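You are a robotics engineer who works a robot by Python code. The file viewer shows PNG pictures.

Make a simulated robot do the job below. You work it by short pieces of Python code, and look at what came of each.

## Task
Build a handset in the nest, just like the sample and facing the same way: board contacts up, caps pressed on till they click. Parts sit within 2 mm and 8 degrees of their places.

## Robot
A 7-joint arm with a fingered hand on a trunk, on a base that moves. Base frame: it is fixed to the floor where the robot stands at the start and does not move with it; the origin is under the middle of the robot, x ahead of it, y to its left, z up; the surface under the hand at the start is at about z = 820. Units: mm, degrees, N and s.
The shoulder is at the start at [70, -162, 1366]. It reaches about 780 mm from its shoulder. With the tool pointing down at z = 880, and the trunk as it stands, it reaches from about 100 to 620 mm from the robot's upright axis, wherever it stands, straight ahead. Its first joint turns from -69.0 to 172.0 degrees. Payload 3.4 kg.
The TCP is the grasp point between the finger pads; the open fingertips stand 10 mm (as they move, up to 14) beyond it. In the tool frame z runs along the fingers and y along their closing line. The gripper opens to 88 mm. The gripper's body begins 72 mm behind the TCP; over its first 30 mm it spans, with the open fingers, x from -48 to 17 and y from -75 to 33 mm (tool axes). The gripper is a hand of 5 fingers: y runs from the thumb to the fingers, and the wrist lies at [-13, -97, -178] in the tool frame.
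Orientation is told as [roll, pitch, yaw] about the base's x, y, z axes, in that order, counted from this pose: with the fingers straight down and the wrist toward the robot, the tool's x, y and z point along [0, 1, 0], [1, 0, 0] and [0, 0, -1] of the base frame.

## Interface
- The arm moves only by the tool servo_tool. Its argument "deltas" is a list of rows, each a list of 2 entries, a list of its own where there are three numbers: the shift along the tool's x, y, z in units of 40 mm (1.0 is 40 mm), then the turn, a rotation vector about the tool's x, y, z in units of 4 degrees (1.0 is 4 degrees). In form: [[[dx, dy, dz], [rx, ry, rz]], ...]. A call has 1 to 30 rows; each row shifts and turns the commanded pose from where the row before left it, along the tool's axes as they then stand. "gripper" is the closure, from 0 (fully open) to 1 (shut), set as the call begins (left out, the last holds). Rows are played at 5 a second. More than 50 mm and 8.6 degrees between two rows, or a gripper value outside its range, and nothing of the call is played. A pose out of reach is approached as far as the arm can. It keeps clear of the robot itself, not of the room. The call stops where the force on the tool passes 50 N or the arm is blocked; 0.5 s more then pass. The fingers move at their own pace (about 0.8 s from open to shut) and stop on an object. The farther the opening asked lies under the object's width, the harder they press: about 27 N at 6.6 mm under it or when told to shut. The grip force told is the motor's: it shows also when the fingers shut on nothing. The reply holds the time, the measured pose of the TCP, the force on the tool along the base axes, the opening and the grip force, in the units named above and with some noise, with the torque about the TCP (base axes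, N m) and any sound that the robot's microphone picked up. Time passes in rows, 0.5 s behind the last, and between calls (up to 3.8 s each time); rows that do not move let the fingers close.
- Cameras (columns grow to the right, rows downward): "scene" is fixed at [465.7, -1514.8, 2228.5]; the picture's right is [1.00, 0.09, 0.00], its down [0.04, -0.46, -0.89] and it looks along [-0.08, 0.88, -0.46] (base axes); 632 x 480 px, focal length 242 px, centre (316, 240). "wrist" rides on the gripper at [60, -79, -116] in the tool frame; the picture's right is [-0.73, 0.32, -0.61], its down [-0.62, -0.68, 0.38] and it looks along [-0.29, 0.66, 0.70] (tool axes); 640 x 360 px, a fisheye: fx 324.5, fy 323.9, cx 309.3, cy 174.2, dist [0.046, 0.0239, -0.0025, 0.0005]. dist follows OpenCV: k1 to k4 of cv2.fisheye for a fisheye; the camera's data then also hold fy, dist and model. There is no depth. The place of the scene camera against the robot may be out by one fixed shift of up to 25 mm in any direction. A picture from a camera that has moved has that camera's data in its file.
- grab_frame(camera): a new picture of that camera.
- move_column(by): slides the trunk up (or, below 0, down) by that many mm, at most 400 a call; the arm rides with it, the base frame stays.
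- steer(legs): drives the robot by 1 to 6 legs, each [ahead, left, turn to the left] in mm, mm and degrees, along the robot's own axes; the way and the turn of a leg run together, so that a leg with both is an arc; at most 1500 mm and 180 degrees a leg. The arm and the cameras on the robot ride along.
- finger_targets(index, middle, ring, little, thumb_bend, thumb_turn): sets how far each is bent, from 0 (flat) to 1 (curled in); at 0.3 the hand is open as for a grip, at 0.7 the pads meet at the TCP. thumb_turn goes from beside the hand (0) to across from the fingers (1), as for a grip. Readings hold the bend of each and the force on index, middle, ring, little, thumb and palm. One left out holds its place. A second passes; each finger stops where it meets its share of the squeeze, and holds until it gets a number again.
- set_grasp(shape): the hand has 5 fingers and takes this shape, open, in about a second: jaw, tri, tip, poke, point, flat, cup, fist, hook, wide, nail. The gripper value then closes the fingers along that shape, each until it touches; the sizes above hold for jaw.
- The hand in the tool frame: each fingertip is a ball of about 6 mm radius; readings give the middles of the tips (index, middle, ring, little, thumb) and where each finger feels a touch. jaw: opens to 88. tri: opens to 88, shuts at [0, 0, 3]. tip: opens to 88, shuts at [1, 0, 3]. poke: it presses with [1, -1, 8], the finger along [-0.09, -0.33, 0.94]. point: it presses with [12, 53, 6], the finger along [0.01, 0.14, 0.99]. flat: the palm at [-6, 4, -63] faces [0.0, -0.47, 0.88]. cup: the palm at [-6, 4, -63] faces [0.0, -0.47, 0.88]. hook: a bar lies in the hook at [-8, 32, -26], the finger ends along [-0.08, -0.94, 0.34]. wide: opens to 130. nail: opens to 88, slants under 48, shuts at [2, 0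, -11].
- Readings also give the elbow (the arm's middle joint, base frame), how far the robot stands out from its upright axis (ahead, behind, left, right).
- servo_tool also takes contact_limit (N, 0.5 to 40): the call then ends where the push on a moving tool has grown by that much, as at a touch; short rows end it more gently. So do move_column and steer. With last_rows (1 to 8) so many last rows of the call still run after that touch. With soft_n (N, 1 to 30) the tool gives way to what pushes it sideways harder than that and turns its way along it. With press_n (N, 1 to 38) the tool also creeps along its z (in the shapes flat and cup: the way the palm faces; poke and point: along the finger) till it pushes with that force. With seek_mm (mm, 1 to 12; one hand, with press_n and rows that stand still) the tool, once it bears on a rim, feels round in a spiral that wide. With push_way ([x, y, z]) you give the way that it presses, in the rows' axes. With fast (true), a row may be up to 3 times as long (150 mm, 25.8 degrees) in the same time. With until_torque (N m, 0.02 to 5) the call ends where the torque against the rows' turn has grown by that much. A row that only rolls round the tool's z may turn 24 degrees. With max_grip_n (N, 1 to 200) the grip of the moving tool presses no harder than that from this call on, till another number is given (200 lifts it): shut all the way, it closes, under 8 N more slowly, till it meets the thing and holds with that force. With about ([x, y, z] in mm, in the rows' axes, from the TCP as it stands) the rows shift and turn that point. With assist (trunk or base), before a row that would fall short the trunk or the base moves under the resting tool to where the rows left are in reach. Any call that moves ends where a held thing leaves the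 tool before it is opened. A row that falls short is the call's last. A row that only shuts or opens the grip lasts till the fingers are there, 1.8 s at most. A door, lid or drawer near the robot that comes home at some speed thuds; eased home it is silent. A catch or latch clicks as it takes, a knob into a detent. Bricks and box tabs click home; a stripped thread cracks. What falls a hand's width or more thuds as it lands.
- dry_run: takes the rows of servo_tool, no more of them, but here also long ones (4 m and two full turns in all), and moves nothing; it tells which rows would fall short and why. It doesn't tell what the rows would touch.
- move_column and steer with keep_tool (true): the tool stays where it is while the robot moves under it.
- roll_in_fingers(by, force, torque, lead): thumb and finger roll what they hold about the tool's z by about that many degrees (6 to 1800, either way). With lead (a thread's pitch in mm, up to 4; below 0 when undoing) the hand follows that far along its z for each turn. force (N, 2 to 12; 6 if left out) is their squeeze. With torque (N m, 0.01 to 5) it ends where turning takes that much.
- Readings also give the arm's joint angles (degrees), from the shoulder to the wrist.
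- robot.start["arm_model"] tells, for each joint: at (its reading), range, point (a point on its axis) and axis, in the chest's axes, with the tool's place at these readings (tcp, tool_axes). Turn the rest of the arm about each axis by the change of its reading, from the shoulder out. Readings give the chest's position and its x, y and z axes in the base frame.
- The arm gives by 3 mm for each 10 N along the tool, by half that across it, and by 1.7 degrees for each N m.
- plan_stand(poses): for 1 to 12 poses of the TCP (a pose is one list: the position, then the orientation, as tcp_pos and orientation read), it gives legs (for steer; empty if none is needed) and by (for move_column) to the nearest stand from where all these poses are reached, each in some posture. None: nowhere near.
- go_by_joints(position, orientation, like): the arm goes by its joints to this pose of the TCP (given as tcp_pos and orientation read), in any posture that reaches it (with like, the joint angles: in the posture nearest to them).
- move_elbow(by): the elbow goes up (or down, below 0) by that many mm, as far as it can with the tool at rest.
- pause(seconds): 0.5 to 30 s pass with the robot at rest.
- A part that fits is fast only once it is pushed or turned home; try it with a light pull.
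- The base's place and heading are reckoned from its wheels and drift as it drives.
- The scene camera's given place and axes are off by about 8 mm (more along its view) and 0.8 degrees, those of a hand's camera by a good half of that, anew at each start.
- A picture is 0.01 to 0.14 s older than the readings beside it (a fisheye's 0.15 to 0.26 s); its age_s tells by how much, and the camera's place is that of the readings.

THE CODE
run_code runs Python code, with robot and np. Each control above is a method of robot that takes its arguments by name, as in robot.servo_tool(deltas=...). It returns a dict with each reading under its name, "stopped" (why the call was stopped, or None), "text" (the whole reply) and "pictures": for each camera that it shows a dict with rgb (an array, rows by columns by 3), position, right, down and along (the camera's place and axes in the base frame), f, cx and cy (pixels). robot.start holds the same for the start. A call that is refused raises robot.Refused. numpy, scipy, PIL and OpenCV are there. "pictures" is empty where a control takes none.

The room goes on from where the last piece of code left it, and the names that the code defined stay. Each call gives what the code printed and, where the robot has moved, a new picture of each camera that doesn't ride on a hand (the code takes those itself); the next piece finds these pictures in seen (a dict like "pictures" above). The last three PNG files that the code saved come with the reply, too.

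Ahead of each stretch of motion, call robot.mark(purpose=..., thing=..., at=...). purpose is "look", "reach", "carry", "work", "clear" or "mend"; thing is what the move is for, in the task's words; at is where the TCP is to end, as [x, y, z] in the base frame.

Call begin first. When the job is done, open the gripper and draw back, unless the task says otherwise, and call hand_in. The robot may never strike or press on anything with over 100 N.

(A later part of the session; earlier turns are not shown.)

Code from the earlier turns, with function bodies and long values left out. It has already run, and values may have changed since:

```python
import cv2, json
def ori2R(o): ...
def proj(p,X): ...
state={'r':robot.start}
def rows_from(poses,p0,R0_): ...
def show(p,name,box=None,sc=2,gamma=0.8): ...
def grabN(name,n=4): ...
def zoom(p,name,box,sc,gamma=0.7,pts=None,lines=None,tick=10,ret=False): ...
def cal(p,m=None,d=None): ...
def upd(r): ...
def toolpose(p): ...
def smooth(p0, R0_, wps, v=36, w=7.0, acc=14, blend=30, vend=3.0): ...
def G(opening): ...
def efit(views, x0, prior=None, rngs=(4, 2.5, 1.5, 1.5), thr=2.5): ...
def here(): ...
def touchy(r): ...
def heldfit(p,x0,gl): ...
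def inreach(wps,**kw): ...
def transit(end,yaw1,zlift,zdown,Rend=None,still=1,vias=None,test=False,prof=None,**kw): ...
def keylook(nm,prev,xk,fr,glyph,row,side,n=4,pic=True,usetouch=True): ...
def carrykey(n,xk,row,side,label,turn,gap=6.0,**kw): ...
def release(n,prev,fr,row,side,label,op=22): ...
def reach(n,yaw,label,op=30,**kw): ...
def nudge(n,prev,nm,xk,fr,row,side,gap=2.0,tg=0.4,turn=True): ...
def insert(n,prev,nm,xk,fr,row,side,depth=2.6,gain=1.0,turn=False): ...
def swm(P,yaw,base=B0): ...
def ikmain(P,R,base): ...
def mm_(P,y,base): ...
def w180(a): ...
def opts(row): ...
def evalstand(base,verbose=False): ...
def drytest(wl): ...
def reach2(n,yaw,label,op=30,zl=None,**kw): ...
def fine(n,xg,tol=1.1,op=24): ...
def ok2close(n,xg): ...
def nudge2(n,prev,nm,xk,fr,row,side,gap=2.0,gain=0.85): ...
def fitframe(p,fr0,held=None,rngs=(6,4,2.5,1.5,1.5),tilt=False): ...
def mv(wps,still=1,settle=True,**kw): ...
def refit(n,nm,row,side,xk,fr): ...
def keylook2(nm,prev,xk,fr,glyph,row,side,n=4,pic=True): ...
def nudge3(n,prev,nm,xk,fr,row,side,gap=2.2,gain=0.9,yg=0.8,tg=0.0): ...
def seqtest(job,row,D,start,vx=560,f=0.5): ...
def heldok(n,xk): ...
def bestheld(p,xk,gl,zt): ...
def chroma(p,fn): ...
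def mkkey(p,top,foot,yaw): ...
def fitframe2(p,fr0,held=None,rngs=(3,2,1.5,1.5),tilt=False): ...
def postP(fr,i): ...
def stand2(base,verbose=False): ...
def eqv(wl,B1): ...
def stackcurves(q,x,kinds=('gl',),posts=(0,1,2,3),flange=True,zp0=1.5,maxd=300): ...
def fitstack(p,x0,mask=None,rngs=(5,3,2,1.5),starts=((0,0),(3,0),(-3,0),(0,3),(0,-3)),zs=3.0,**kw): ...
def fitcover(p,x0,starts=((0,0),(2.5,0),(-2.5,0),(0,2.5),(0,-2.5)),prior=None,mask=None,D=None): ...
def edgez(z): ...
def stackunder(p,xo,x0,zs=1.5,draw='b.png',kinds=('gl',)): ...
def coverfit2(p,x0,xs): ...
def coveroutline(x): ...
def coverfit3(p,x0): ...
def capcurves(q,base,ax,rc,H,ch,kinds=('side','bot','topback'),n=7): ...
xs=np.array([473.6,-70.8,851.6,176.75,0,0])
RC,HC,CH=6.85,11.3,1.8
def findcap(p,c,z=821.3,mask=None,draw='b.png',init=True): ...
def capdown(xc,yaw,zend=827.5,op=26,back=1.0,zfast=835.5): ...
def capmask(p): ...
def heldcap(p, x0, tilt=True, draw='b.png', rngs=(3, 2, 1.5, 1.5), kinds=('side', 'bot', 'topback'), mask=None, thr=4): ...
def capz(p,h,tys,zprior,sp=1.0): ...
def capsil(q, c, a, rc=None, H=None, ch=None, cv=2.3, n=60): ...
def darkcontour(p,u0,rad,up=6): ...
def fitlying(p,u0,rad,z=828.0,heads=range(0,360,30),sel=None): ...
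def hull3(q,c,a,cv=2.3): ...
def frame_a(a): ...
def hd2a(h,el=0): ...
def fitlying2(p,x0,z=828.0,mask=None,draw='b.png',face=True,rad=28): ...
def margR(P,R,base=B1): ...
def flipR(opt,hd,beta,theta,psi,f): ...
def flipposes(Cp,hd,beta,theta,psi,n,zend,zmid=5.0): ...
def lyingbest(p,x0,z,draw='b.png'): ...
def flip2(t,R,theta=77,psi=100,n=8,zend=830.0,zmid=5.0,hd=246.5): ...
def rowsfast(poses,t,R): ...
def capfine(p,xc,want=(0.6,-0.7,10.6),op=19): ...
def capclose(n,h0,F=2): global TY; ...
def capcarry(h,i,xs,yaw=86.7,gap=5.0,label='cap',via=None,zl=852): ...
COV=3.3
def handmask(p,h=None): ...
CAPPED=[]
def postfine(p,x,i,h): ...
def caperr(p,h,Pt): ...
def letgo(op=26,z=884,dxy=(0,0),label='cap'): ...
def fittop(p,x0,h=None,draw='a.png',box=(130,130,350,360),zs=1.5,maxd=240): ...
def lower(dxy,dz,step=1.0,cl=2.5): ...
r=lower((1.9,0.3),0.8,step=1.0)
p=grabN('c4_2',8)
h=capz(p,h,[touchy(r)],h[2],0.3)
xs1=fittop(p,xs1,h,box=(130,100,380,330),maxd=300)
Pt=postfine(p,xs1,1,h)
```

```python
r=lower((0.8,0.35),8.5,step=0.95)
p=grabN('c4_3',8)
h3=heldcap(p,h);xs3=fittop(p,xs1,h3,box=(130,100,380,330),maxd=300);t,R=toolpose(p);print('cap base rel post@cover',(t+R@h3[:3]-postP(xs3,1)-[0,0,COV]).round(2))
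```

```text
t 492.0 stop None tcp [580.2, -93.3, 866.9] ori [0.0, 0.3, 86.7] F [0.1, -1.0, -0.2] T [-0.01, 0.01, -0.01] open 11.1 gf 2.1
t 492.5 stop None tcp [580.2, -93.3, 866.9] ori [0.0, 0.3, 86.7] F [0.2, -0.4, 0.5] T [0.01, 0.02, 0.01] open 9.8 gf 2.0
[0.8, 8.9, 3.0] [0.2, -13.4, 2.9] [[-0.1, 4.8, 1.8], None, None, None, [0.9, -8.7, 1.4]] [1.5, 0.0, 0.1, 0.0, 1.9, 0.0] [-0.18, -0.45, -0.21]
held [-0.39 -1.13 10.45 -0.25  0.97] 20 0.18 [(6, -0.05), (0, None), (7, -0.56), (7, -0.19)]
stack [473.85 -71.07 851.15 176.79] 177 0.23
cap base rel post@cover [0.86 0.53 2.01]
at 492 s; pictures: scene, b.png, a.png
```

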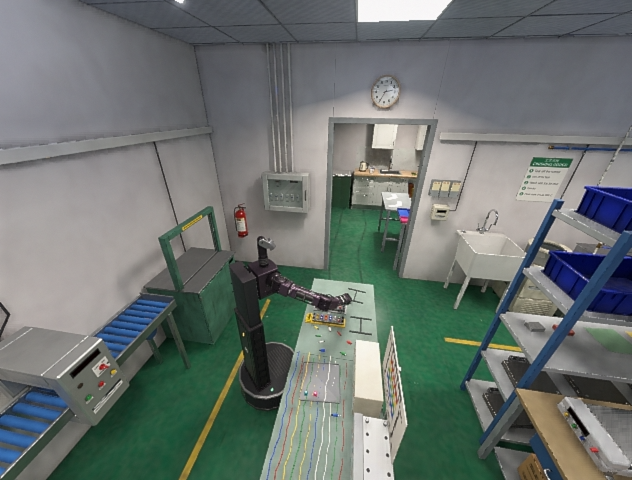

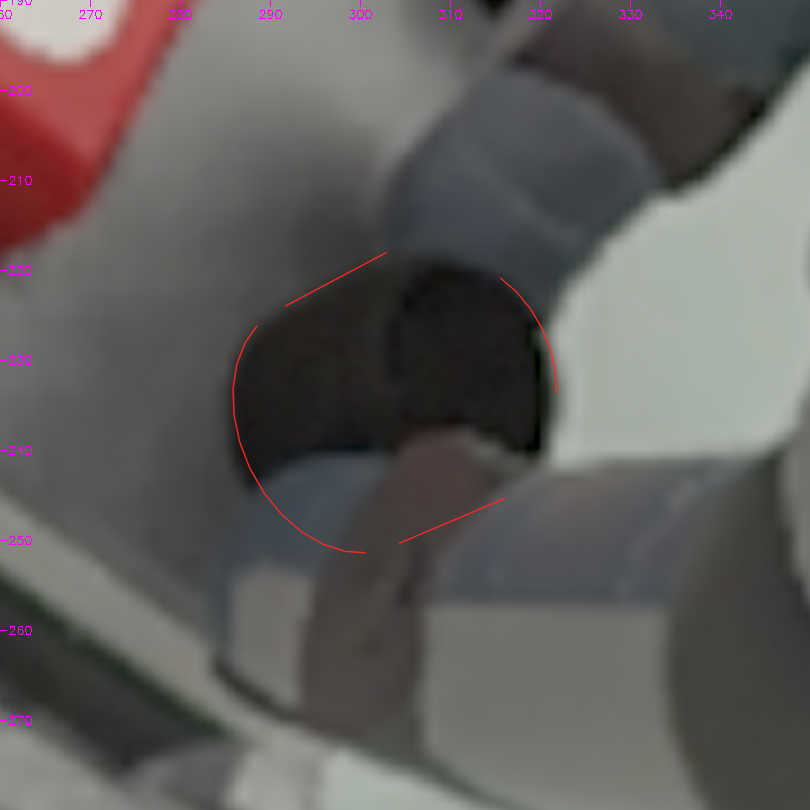

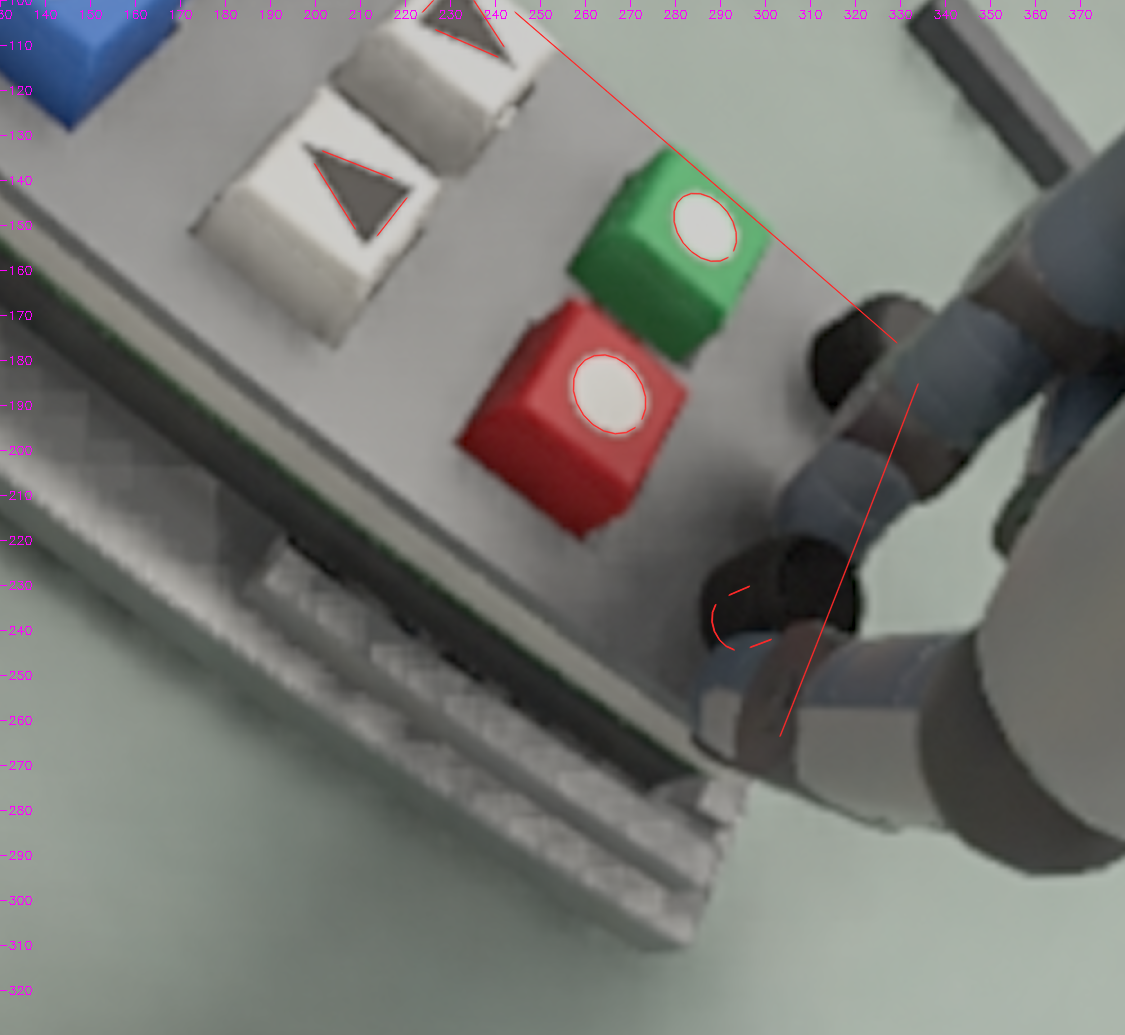

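```python
CAPPED.append(1)
t,R=here()
robot.mark(purpose='clear',thing='cap',at=[float(t[0]),float(t[1]),889.0])
poses=[(t,R)]*2+[(t+[0,0,2],R),(t+[0,0,9],R),(np.r_[t[:2],889],R)]
r=upd(robot.servo_tool(deltas=rows_from(poses,t,R),gripper=G(20)))
p0=grabN('c4_r',4)
robot.mark(purpose='reach',thing='cap',at=[float(t[0]),float(t[1]),876.0])
r=upd(robot.set_grasp(shape='poke'));print(r['text'])
p=grabN('pk0',8)
show(p0,'b.png',box=(160,130,400,360),sc=4,gamma=0.6)
show(p,'c.png',sc=2,gamma=0.7)
```

```text
t 494.6 stop None tcp [580.0, -92.8, 888.1] ori [0.0, 0.3, 86.7] F [-0.5, -0.3, 0.1] T [0.01, -0.01, -0.02] open 19.3 gf 0.0
t 496.2 stop None tcp [579.9, -92.7, 887.8] ori [0.0, 0.3, 86.7] F [0.6, 0.1, -0.4] T [0.01, 0.01, -0.01] open 0.2 gf 0.1
time: 496.2
tcp_pos: [579.9, -92.7, 887.8]
orientation: [0.0, 0.3, 86.7]
force: [0.6, 0.1, -0.4]
ft_torque: [0.01, 0.01, -0.01]
opening: 0.2
gripper_force: 0.1
shape: poke
bend: [0.7, 0.9, 0.93, 0.92, 1.0, 0.94]
finger forces: [0.0, 0.0, 0.0, 0.0, 0.1, 0.0]
fingertips: [[2.1, 3.2, 3.3], [-8.2, -3.7, -35.5], [-20.7, -5.3, -43.1], [-32.0, -7.1, -46.7], [9.6, 1.0, -32.0]]
joint angles: [74.0, 61.2, -98.1, 75.0, 116.1, -36.7, -46.5]
elbow: [435.7, -378.8, 1169.9]
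trunk travel left (down, up): [-712.0, 228.0]
robot x, y, heading: [-24.2, -239.8, 43.5]
stands out: [587.0, 261.0, 261.0, 484.0]
chest position: [-21.8, -239.9, 1223.6]
chest axes: [[0.7211, 0.6928, -0.0007], [-0.6928, 0.7211, 0.0023], [0.0021, -0.0012, 1.0]]
at 496 s; pictures: scene, b.png, c.png
```

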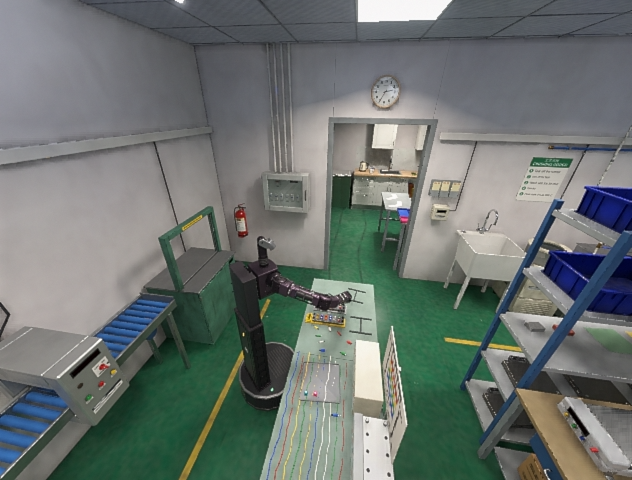

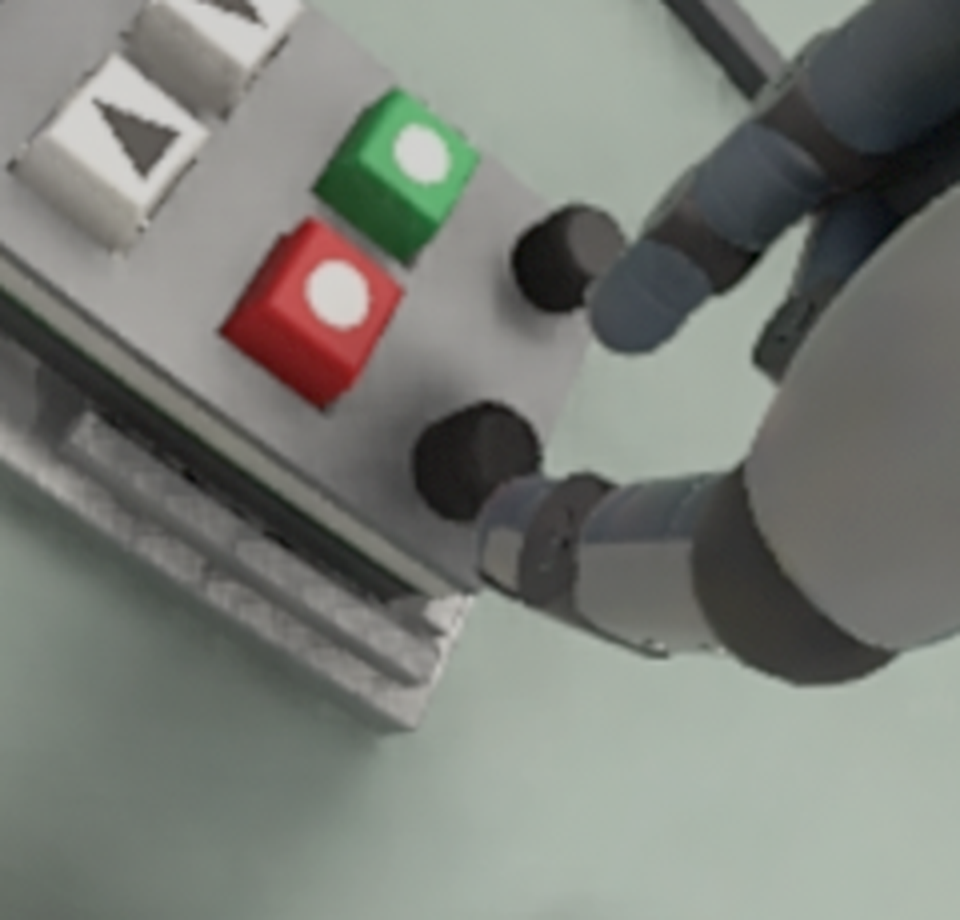

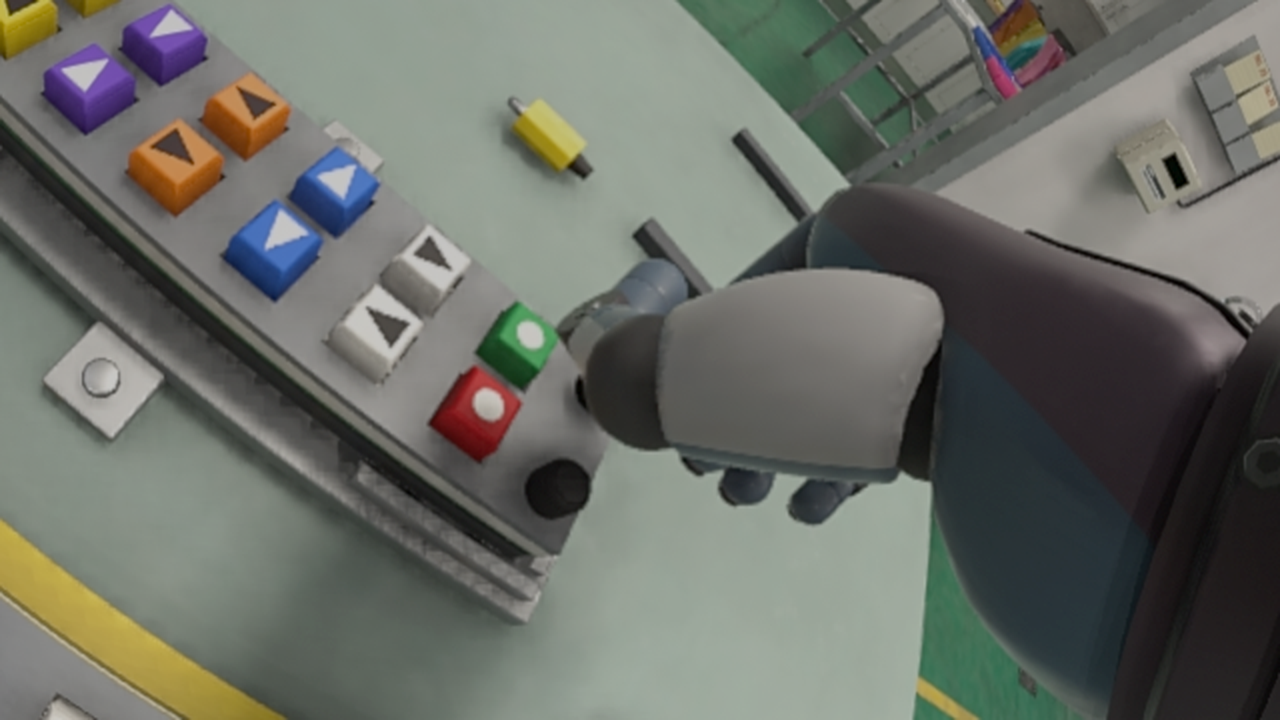

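```python
def pokemask():
    m=np.zeros((360,640),np.uint8)
    pts=np.array([[277,166],[285,150],[305,142],[318,127],[335,127],[348,143],[402,105],[412,90],[440,88],[640,130],[640,360],[555,360],[505,300],[468,245],[420,266],[392,260],[358,256],[338,232],[305,222],[291,198],[290,182]])
    cv2.fillPoly(m,[pts.astype(np.int32)],1);return cv2.dilate(m,np.ones((3,3),np.uint8))>0
_handmask=handmask
def handmask(p,h=None): return pokemask() if state['r']['shape']=='poke' else _handmask(p,h)
def capon(p,x,i,draw=None,mask=None):
    # cap on post i: height of its base over the cover, axis kept on the post
    q=cal(p);P=postP(x,i)+[0,0,COV]
    y,inf=efit([(q,lambda y:capcurves(q,P+y,[0,0,1],RC,HC,CH),handmask(p) if mask is None else mask)],[0,0,1.5],rngs=(4,3,2,1.5),thr=5,prior=lambda y:y[:2]*0.4/0.15)
    print(' cap',i,'dx,dy,gap',y.round(2),inf['n'],'%.2f'%inf['mad'])
    u=proj(q,P+[0,0,6]).round().astype(int)
    if draw: zoom(p,draw,(u[0]-45,u[1]-45,u[0]+45,u[1]+45),9,gamma=0.6,lines=inf['lines'][0])
    return P+y
xs1=fittop(p,xs3,None,box=(130,100,380,330),maxd=300)
C=capon(p,xs1,1,'b.png')
t,R=toolpose(p);print(R.T@(C+[0,0,HC]-t))
```

```text
stack [473.67 -69.8  850.8  176.75] 214 0.21
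 cap 1 dx,dy,gap [-1.7  -2.37  7.37] 33 0.09
[ 1.92683486 -3.55089612 15.04107412]
at 496 s; pictures: a.png, b.png
```

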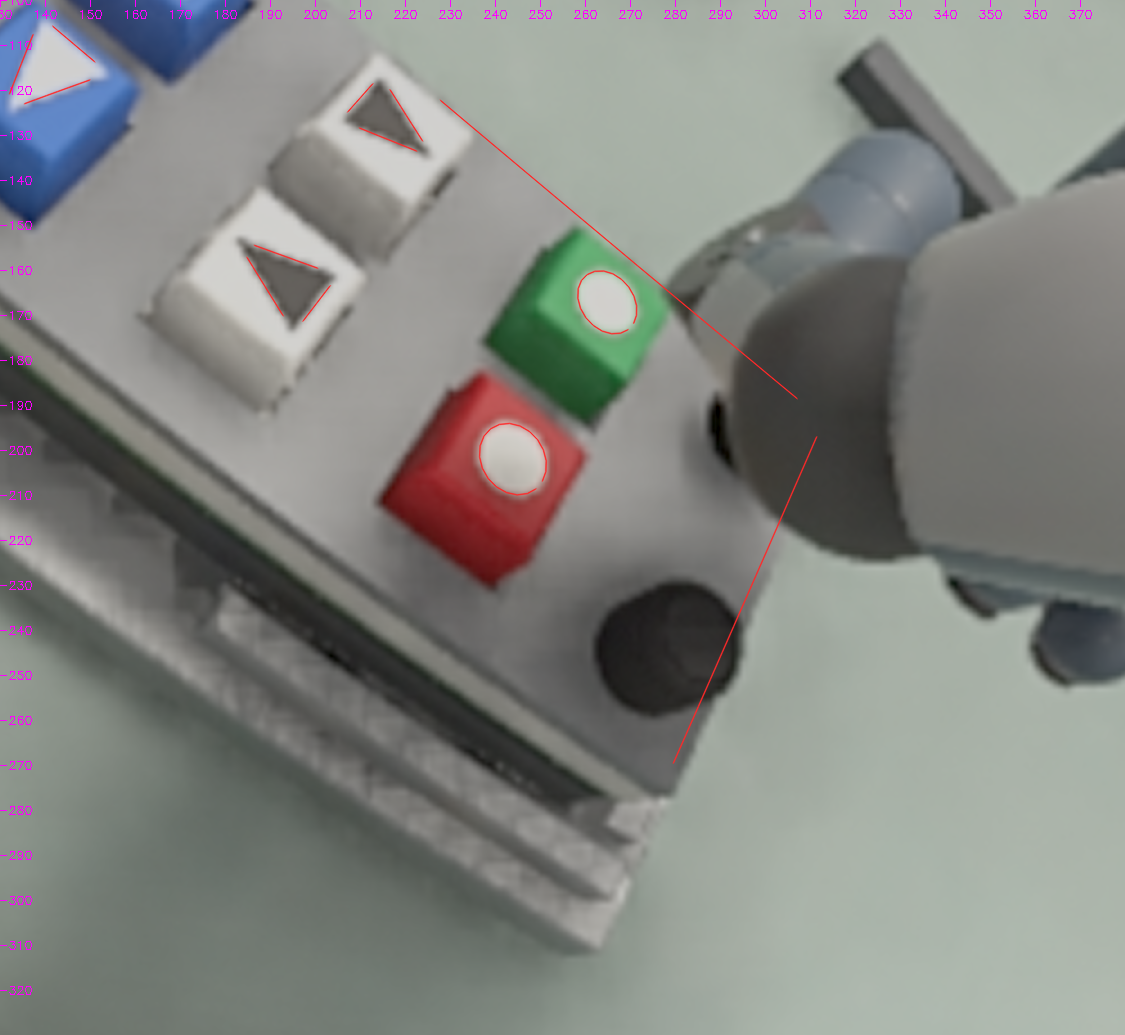

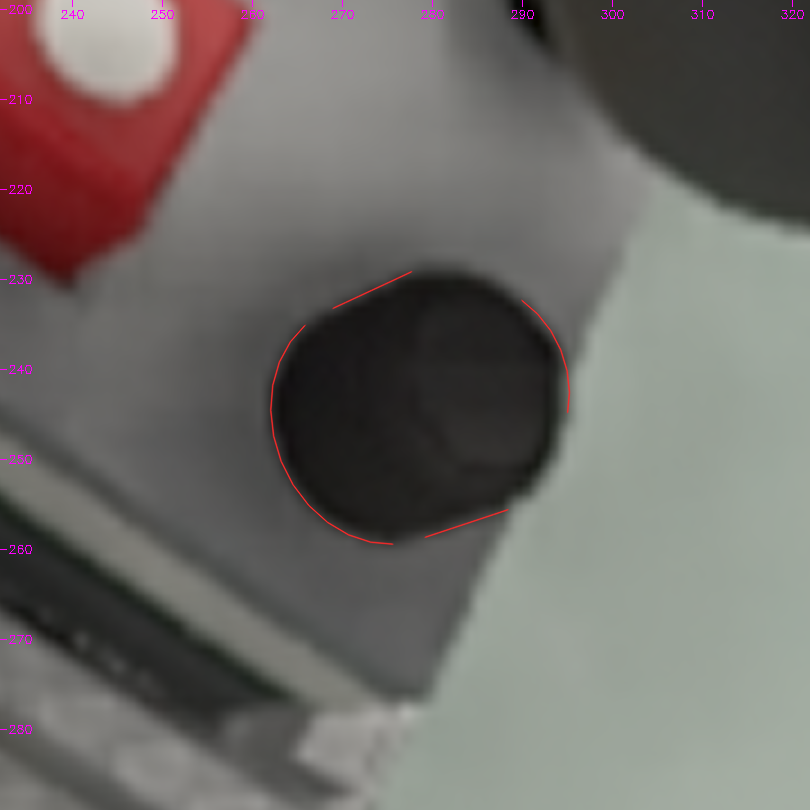

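```python
def capon(p,x,i,draw=None,mask=None):
    q=cal(p);P=postP(x,i)+[0,0,COV];d=P-q['position'];s=np.array([-d[1],d[0],0]);s/=np.linalg.norm(s)
    y,inf=efit([(q,lambda y:capcurves(q,P+s*y[0]+[0,0,y[1]],[0,0,1],RC+0.15,HC,CH),handmask(p) if mask is None else mask)],[0,1.5],rngs=(4,3,2,1.5),thr=5)
    print(' cap',i,'side,gap',y.round(2),inf['n'],'%.2f'%inf['mad'])
    u=proj(q,P+[0,0,6]).round().astype(int)
    if draw: zoom(p,draw,(u[0]-45,u[1]-45,u[0]+45,u[1]+45),9,gamma=0.6,lines=inf['lines'][0])
    return P+s*y[0]+[0,0,y[1]]
C=capon(p,xs1,1)
BALL=np.array([1.8,1.8,3.3])
t,R=here();end=np.r_[C[:2]-(R@BALL)[:2],C[2]+HC+9.3]
print(end)
robot.mark(purpose='work',thing='cap',at=[float(end[0]),float(end[1]),float(end[2]-3.3)])
zs=[t[2]-2,t[2]-5,end[2]+1.8]+list(end[2]-np.arange(0,12.1,1.2))
poses=[(np.r_[t[:2]+(end[:2]-t[:2])*min(1,(k+1)/2.5),z],R) for k,z in enumerate(zs)]
r=upd(robot.servo_tool(deltas=rows_from(poses,t,R),contact_limit=20,max_grip_n=200));print(r['text'])
p=grabN('pk1',6);show(p,'c.png',box=(160,130,400,360),sc=4,gamma=0.6)
```

```text
cap 1 side,gap [-0.26  3.2 ] 33 0.20
[581.36447706 -95.88518847 877.89723756]
t 499.6 stop None tcp [582.2, -95.0, 874.2] ori [-0.3, -0.3, 86.6] F [1.7, 0.6, 16.2] T [-0.03, 0.08, -0.04] open 0.2 gf 0.1
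time: 499.6
tcp_pos: [582.2, -95.0, 874.2]
orientation: [-0.3, -0.3, 86.6]
force: [1.7, 0.6, 16.2]
ft_torque: [-0.03, 0.08, -0.04]
opening: 0.2
gripper_force: 0.1
shape: poke
bend: [0.73, 0.93, 0.95, 0.96, 1.0, 1.0]
finger forces: [16.0, 0.0, 0.0, 0.0, 0.1, 0.0]
fingertips: [[2.4, -2.5, 0.4], [-7.5, -2.7, -39.6], [-21.1, -5.8, -45.8], [-32.4, -6.8, -50.8], [6.6, -3.0, -33.6]]
touch: [[4.8, -0.9, 7.7], -, -, -, -]
joint angles: [70.8, 60.1, -96.2, 72.1, 118.1, -35.8, -50.1]
elbow: [433.1, -374.0, 1161.4]
joints allow a turn about the tool's z of: [10.0, -40.0]
trunk travel left (down, up): [-712.0, 228.0]
robot x, y, heading: [-24.2, -239.8, 43.5]
stands out: [587.0, 261.0, 261.0, 479.0]
chest position: [-24.0, -239.7, 1223.4]
chest axes: [[0.7211, 0.6929, 0.0009], [-0.6929, 0.7211, 0.0012], [0.0002, -0.0015, 1.0]]
heard: snap
at 500 s; pictures: scene, c.png
```

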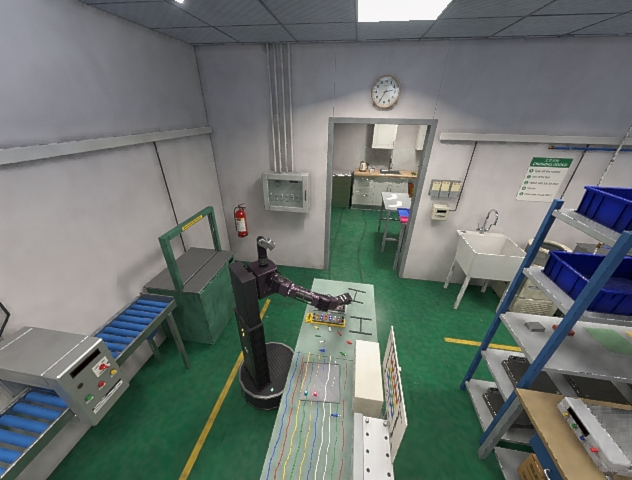

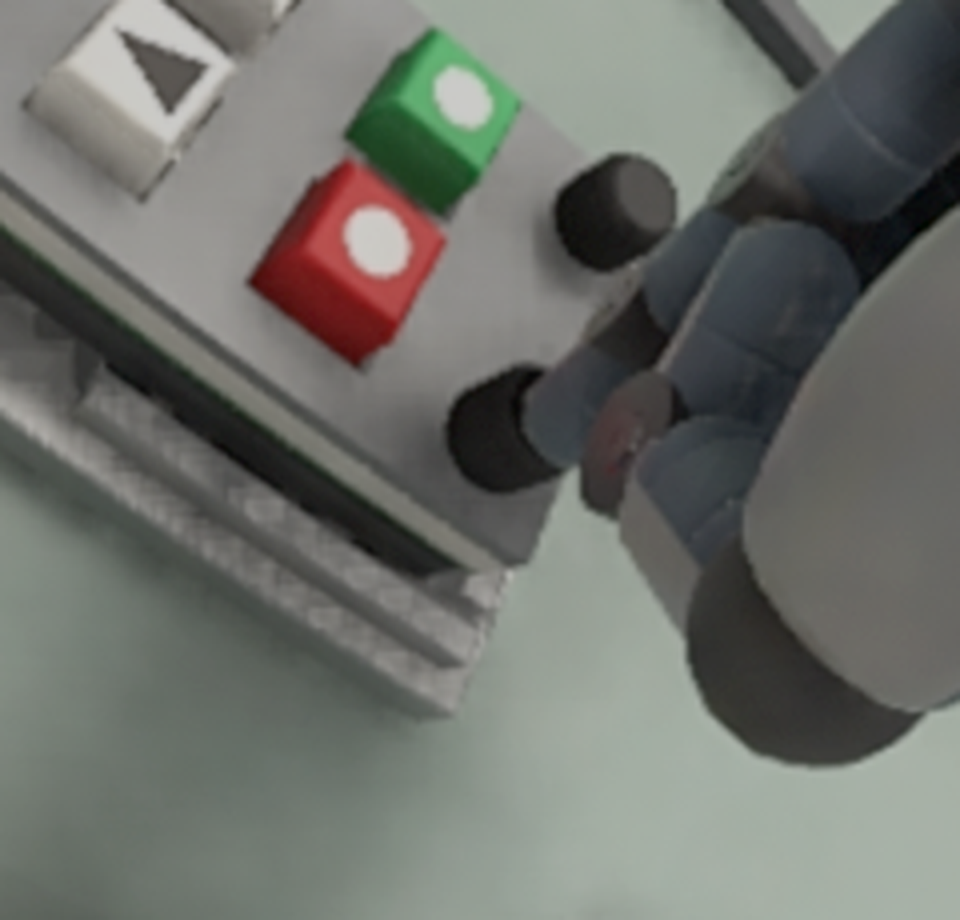

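```python
def pokemask():
    m=np.zeros((360,640),np.uint8)
    pts=np.array([[288,228],[292,220],[304,212],[320,192],[336,178],[350,158],[375,128],[412,90],[440,88],[640,130],[640,360],[400,360],[350,322],[330,296],[313,262],[303,250],[296,248],[290,240]])
    cv2.fillPoly(m,[pts.astype(np.int32)],1);return cv2.dilate(m,np.ones((3,3),np.uint8))>0
p=grabN('pk1',8)
xs1=fittop(p,xs1,None,box=(130,100,380,330),maxd=300)
C1=capon(p,xs1,1,'b.png');C0=capon(p,xs1,0,'c.png')
```

```text
stack [474.03 -71.78 850.63 176.73] 197 0.20
 cap 1 side,gap [-0.45  1.01] 25 0.06
 cap 0 side,gap [-0.24  2.28] 27 0.25
at 500 s; pictures: a.png, b.png, c.png
```

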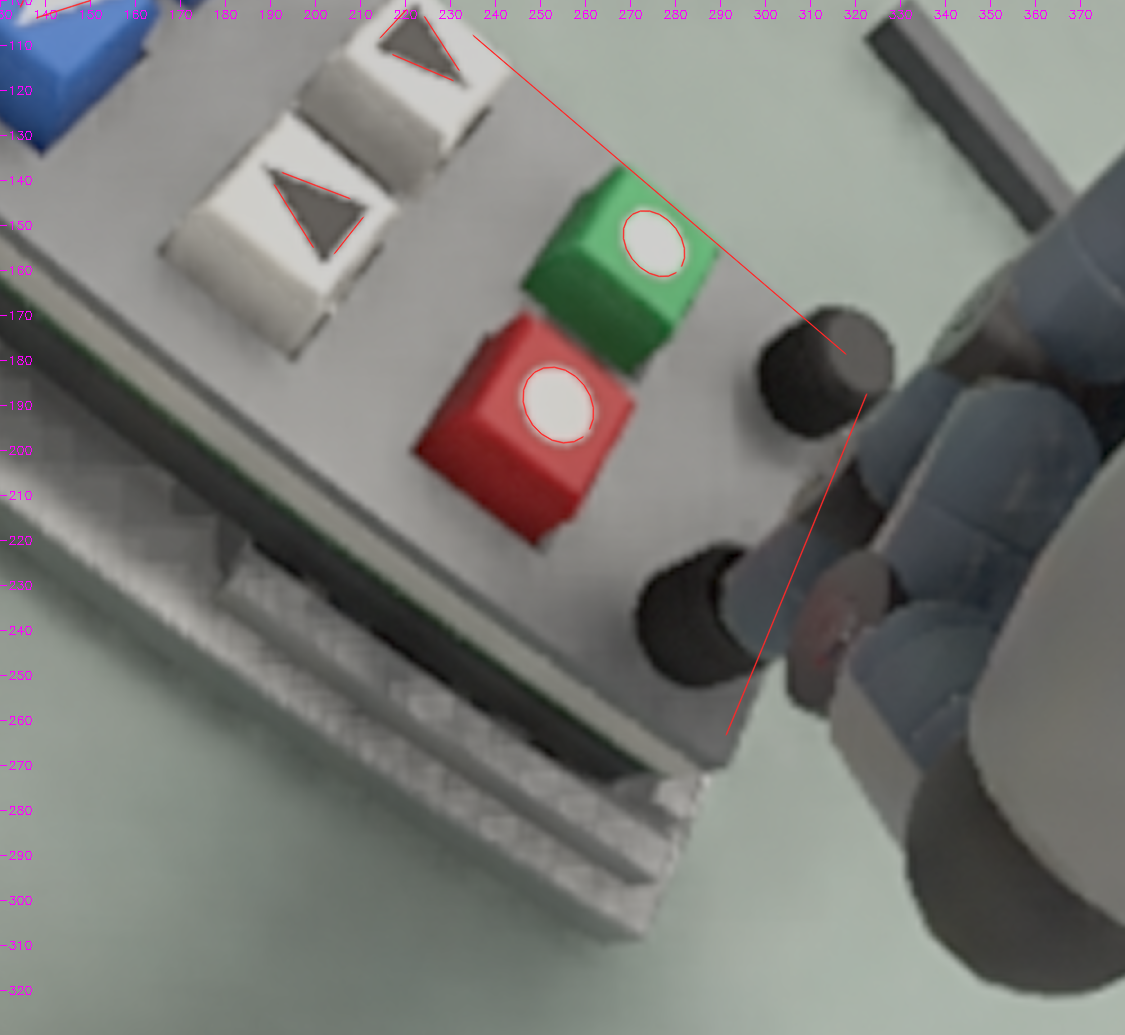

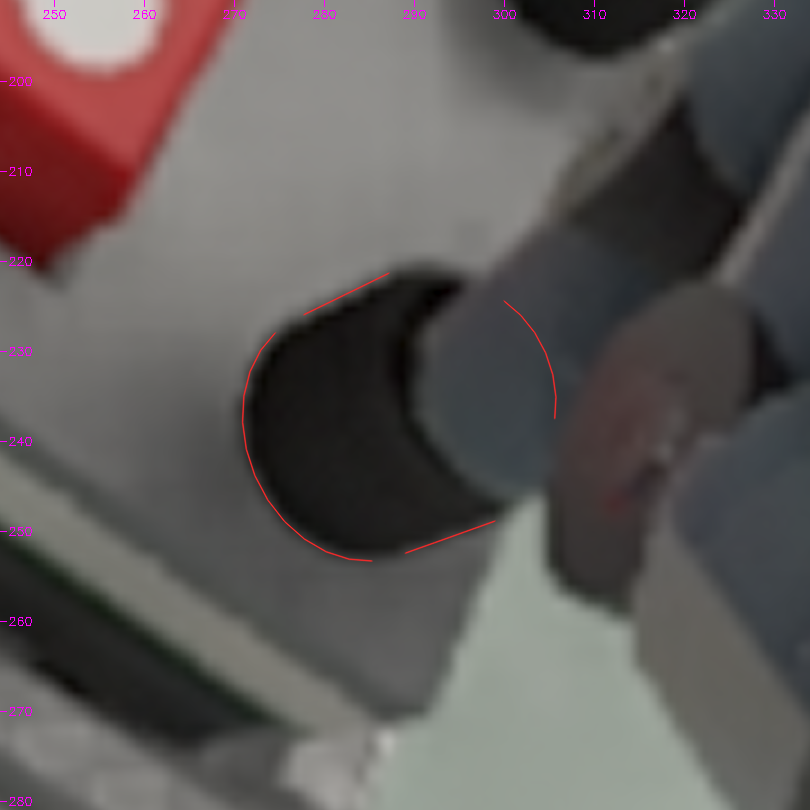

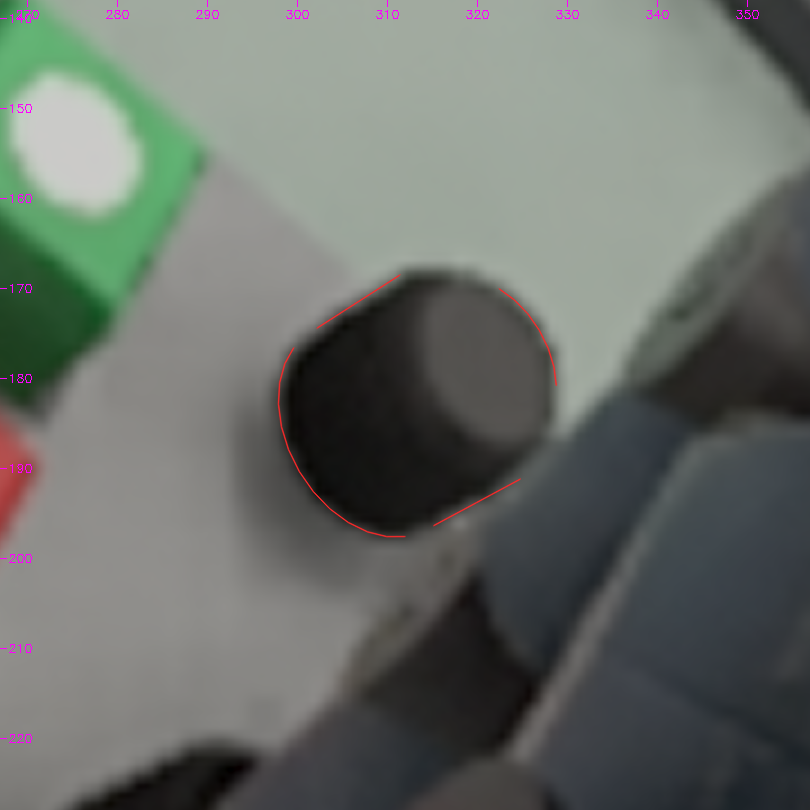

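```python
t,R=toolpose(p);print('cap1 top in tool',(R.T@(C1+[0,0,HC]-t)).round(2))
cmd,Rc=poses[-1]
BALL=np.array([2.0,1.2,2.4])
def hop(cmd,Rc,C,zh=882.0,zt=887,v=22):
    end=np.r_[C[:2]-(Rc@BALL)[:2],zh]
    robot.mark(purpose='reach',thing='cap',at=[float(end[0]),float(end[1]),float(end[2]-4.5)])
    d=end[:2]-cmd[:2];n=np.linalg.norm(d);u=d/n
    ps=smooth(cmd,Rc,[(np.r_[cmd[:2],881],Rc),(np.r_[cmd[:2]+u*min(10,n/3),zt],Rc),(np.r_[end[:2]-u*min(10,n/3),zt],Rc),(end,Rc)],v,7,10,6,3)
    rows=rows_from(ps,cmd,Rc);dd=robot.dry_run(deltas=rows);assert 'every row is in reach' in dd['text'],dd['text']
    r=upd(robot.servo_tool(deltas=rows));print(len(rows),[l for l in r['text'].split('\n') if 'heard' in l])
    r=upd(robot.pause(seconds=0.5));print(r['fingertips'],r['joint angles']);return r
r=hop(cmd,Rc,C0)
p=grabN('pk2',8)
xs1=fittop(p,xs1,None,box=(130,130,380,360),maxd=300)
C1=capon(p,xs1,1,'b.png');C0=capon(p,xs1,0,'c.png')
t,R=toolpose(p);print('cap0 top in tool',(R.T@(C0+[0,0,HC]-t)).round(2))
```

```text
cap1 top in tool [ 1.97 -1.29  7.95]
t 501.0 stop None tcp [584.1, -61.2, 881.9] ori [-0.1, 0.2, 86.8] F [0.3, 0.2, 0.6] T [0.02, -0.01, 0.03] open 0.2 gf 0.1
5 []
t 501.6 stop None tcp [584.1, -61.4, 881.8] ori [-0.1, 0.2, 86.8] F [0.1, -0.1, -0.2] T [-0.01, -0.02, -0.02] open 0.2 gf 0.2
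[[2.2, -0.2, 2.1], [-7.5, -2.7, -39.6], [-21.1, -5.8, -45.8], [-32.4, -6.8, -50.8], [6.6, -3.0, -33.6]] [74.6, 55.2, -99.2, 69.2, 117.3, -36.4, -46.5]
stack [473.67 -71.05 851.43 176.85] 190 0.20
 cap 1 side,gap [-0.43  0.96] 33 0.22
 cap 0 side,gap [-0.47  1.82] 25 0.14
cap0 top in tool [ 2.34  2.08 13.94]
at 502 s; pictures: scene, a.png, b.png, c.png
```

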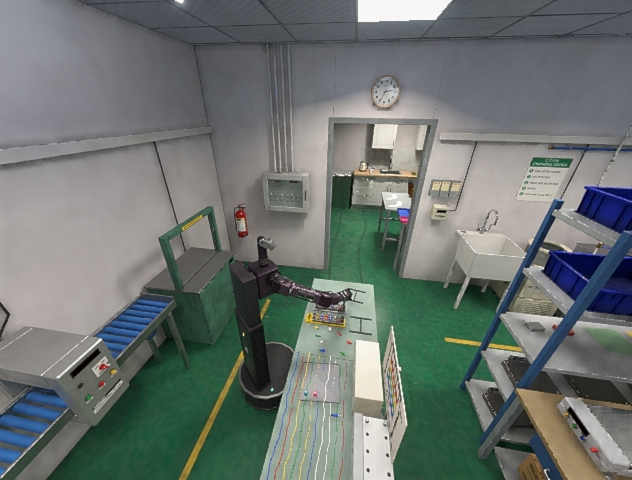

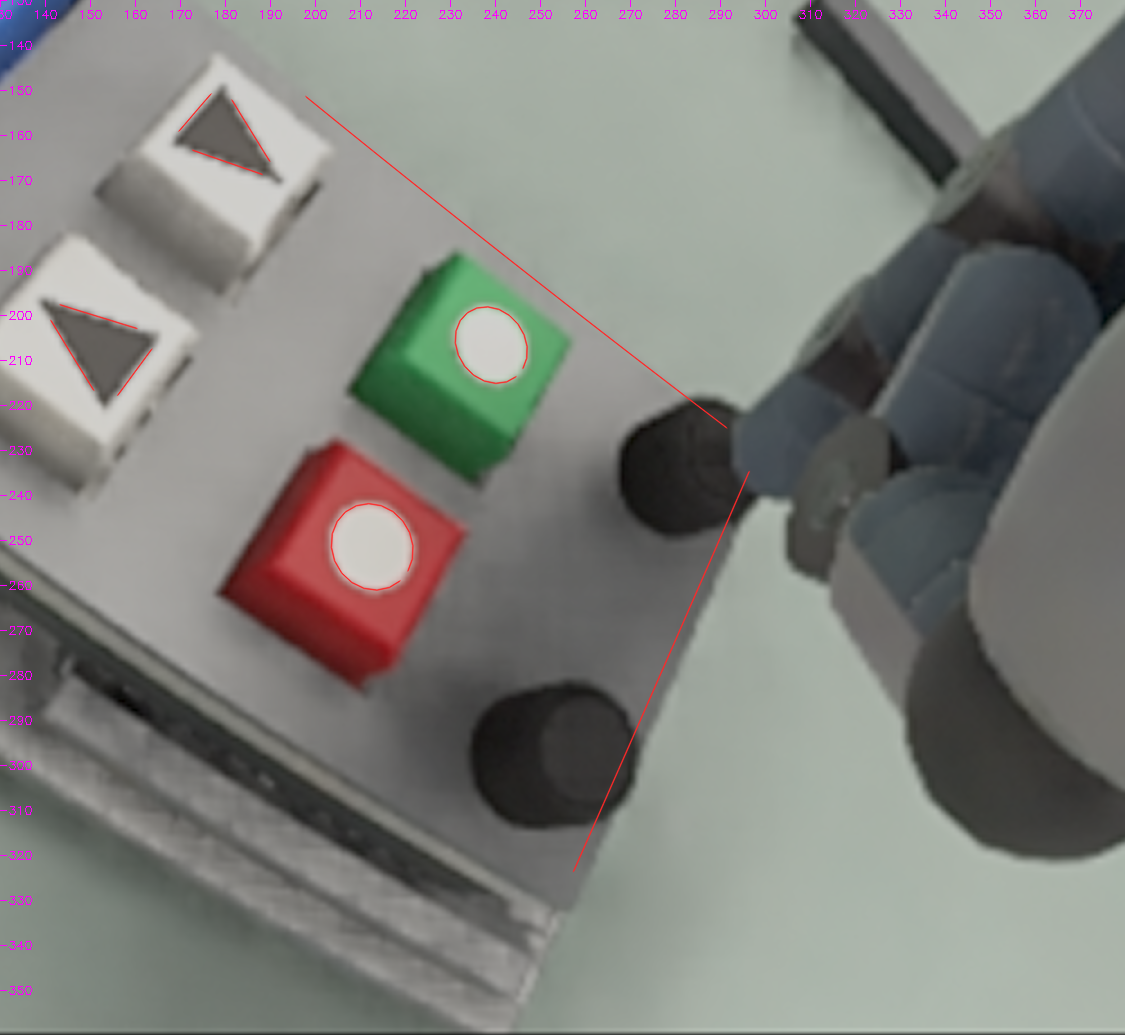

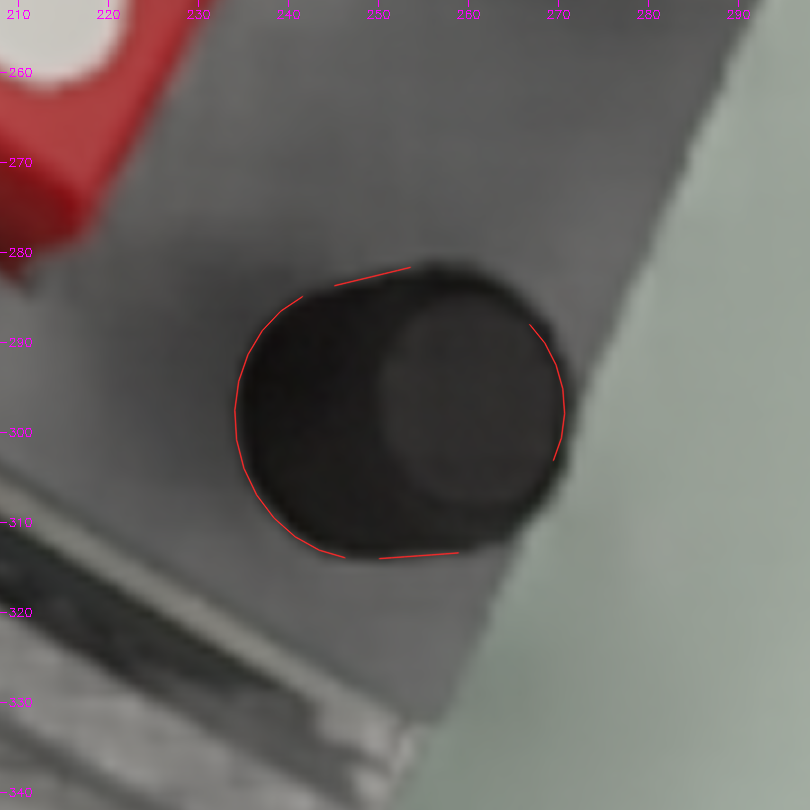

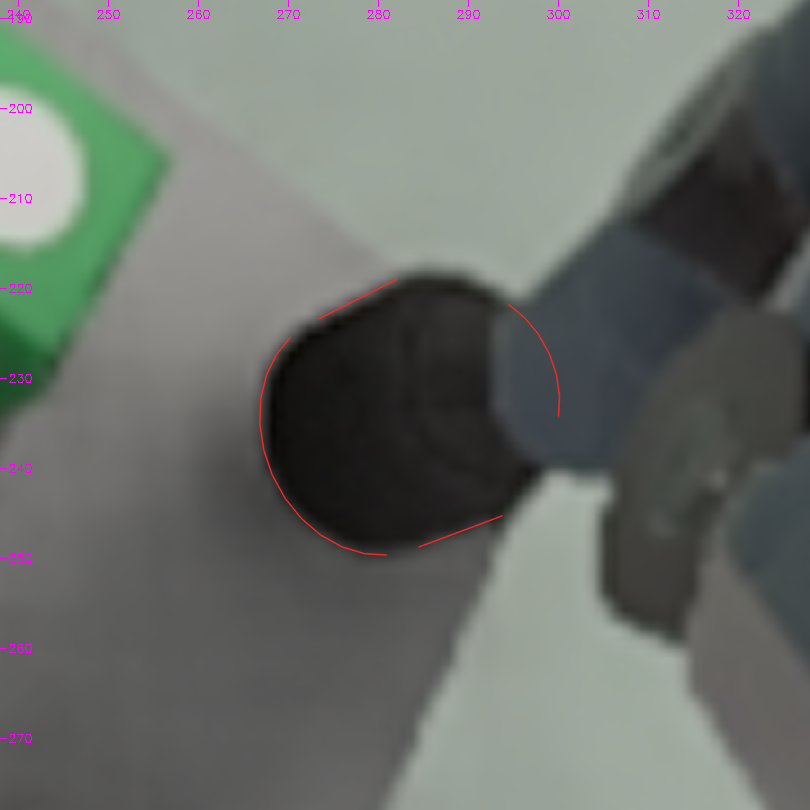

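```python
BALL=np.array([2.2,-0.8,2.1])
def press(C,depth=11.0,cl=20):
    t,R=here();end=np.r_[C[:2]-(R@BALL)[:2],C[2]+HC+8.1]
    robot.mark(purpose='work',thing='cap',at=[float(end[0]),float(end[1]),float(end[2]-2.5)])
    zs=[t[2]-(t[2]-end[2])*0.25,t[2]-(t[2]-end[2])*0.6]+list(end[2]-np.arange(0,depth+0.1,depth/9))
    poses=[(np.r_[t[:2]+(end[:2]-t[:2])*min(1,(k+1)/2),z],R) for k,z in enumerate(zs)]
    r=upd(robot.servo_tool(deltas=rows_from(poses,t,R),contact_limit=cl))
    print(end.round(1),[l for l in r['text'].split('\n') if 'heard' in l],r['fingertips'][0],r.get('touch'),r['finger forces'])
    return r,poses
r,poses=press(C0)
p=grabN('pk3',8)
xs1=fittop(p,xs1,None,box=(130,130,380,360),maxd=300)
C1=capon(p,xs1,1,'b.png');C0=capon(p,xs1,0,'c.png')
```

```text
t 504.5 stop None tcp [583.4, -56.2, 874.0] ori [-0.2, -0.4, 86.7] F [0.4, 2.0, 15.6] T [0.0, 0.07, 0.0] open 0.2 gf 0.1
[584.1 -58.6 876. ] ['heard: snap'] [1.8, -2.4, 2.1] [[3.6, 1.2, 6.5], None, None, None, None] [15.9, 0.1, 0.0, 0.0, 0.1, 0.0]
stack [472.99 -70.7  850.77 176.77] 189 0.20
 cap 1 side,gap [-0.46  1.28] 34 0.22
 cap 0 side,gap [-0.68  0.42] 27 0.12
at 504 s; pictures: scene, a.png, b.png, c.png
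```

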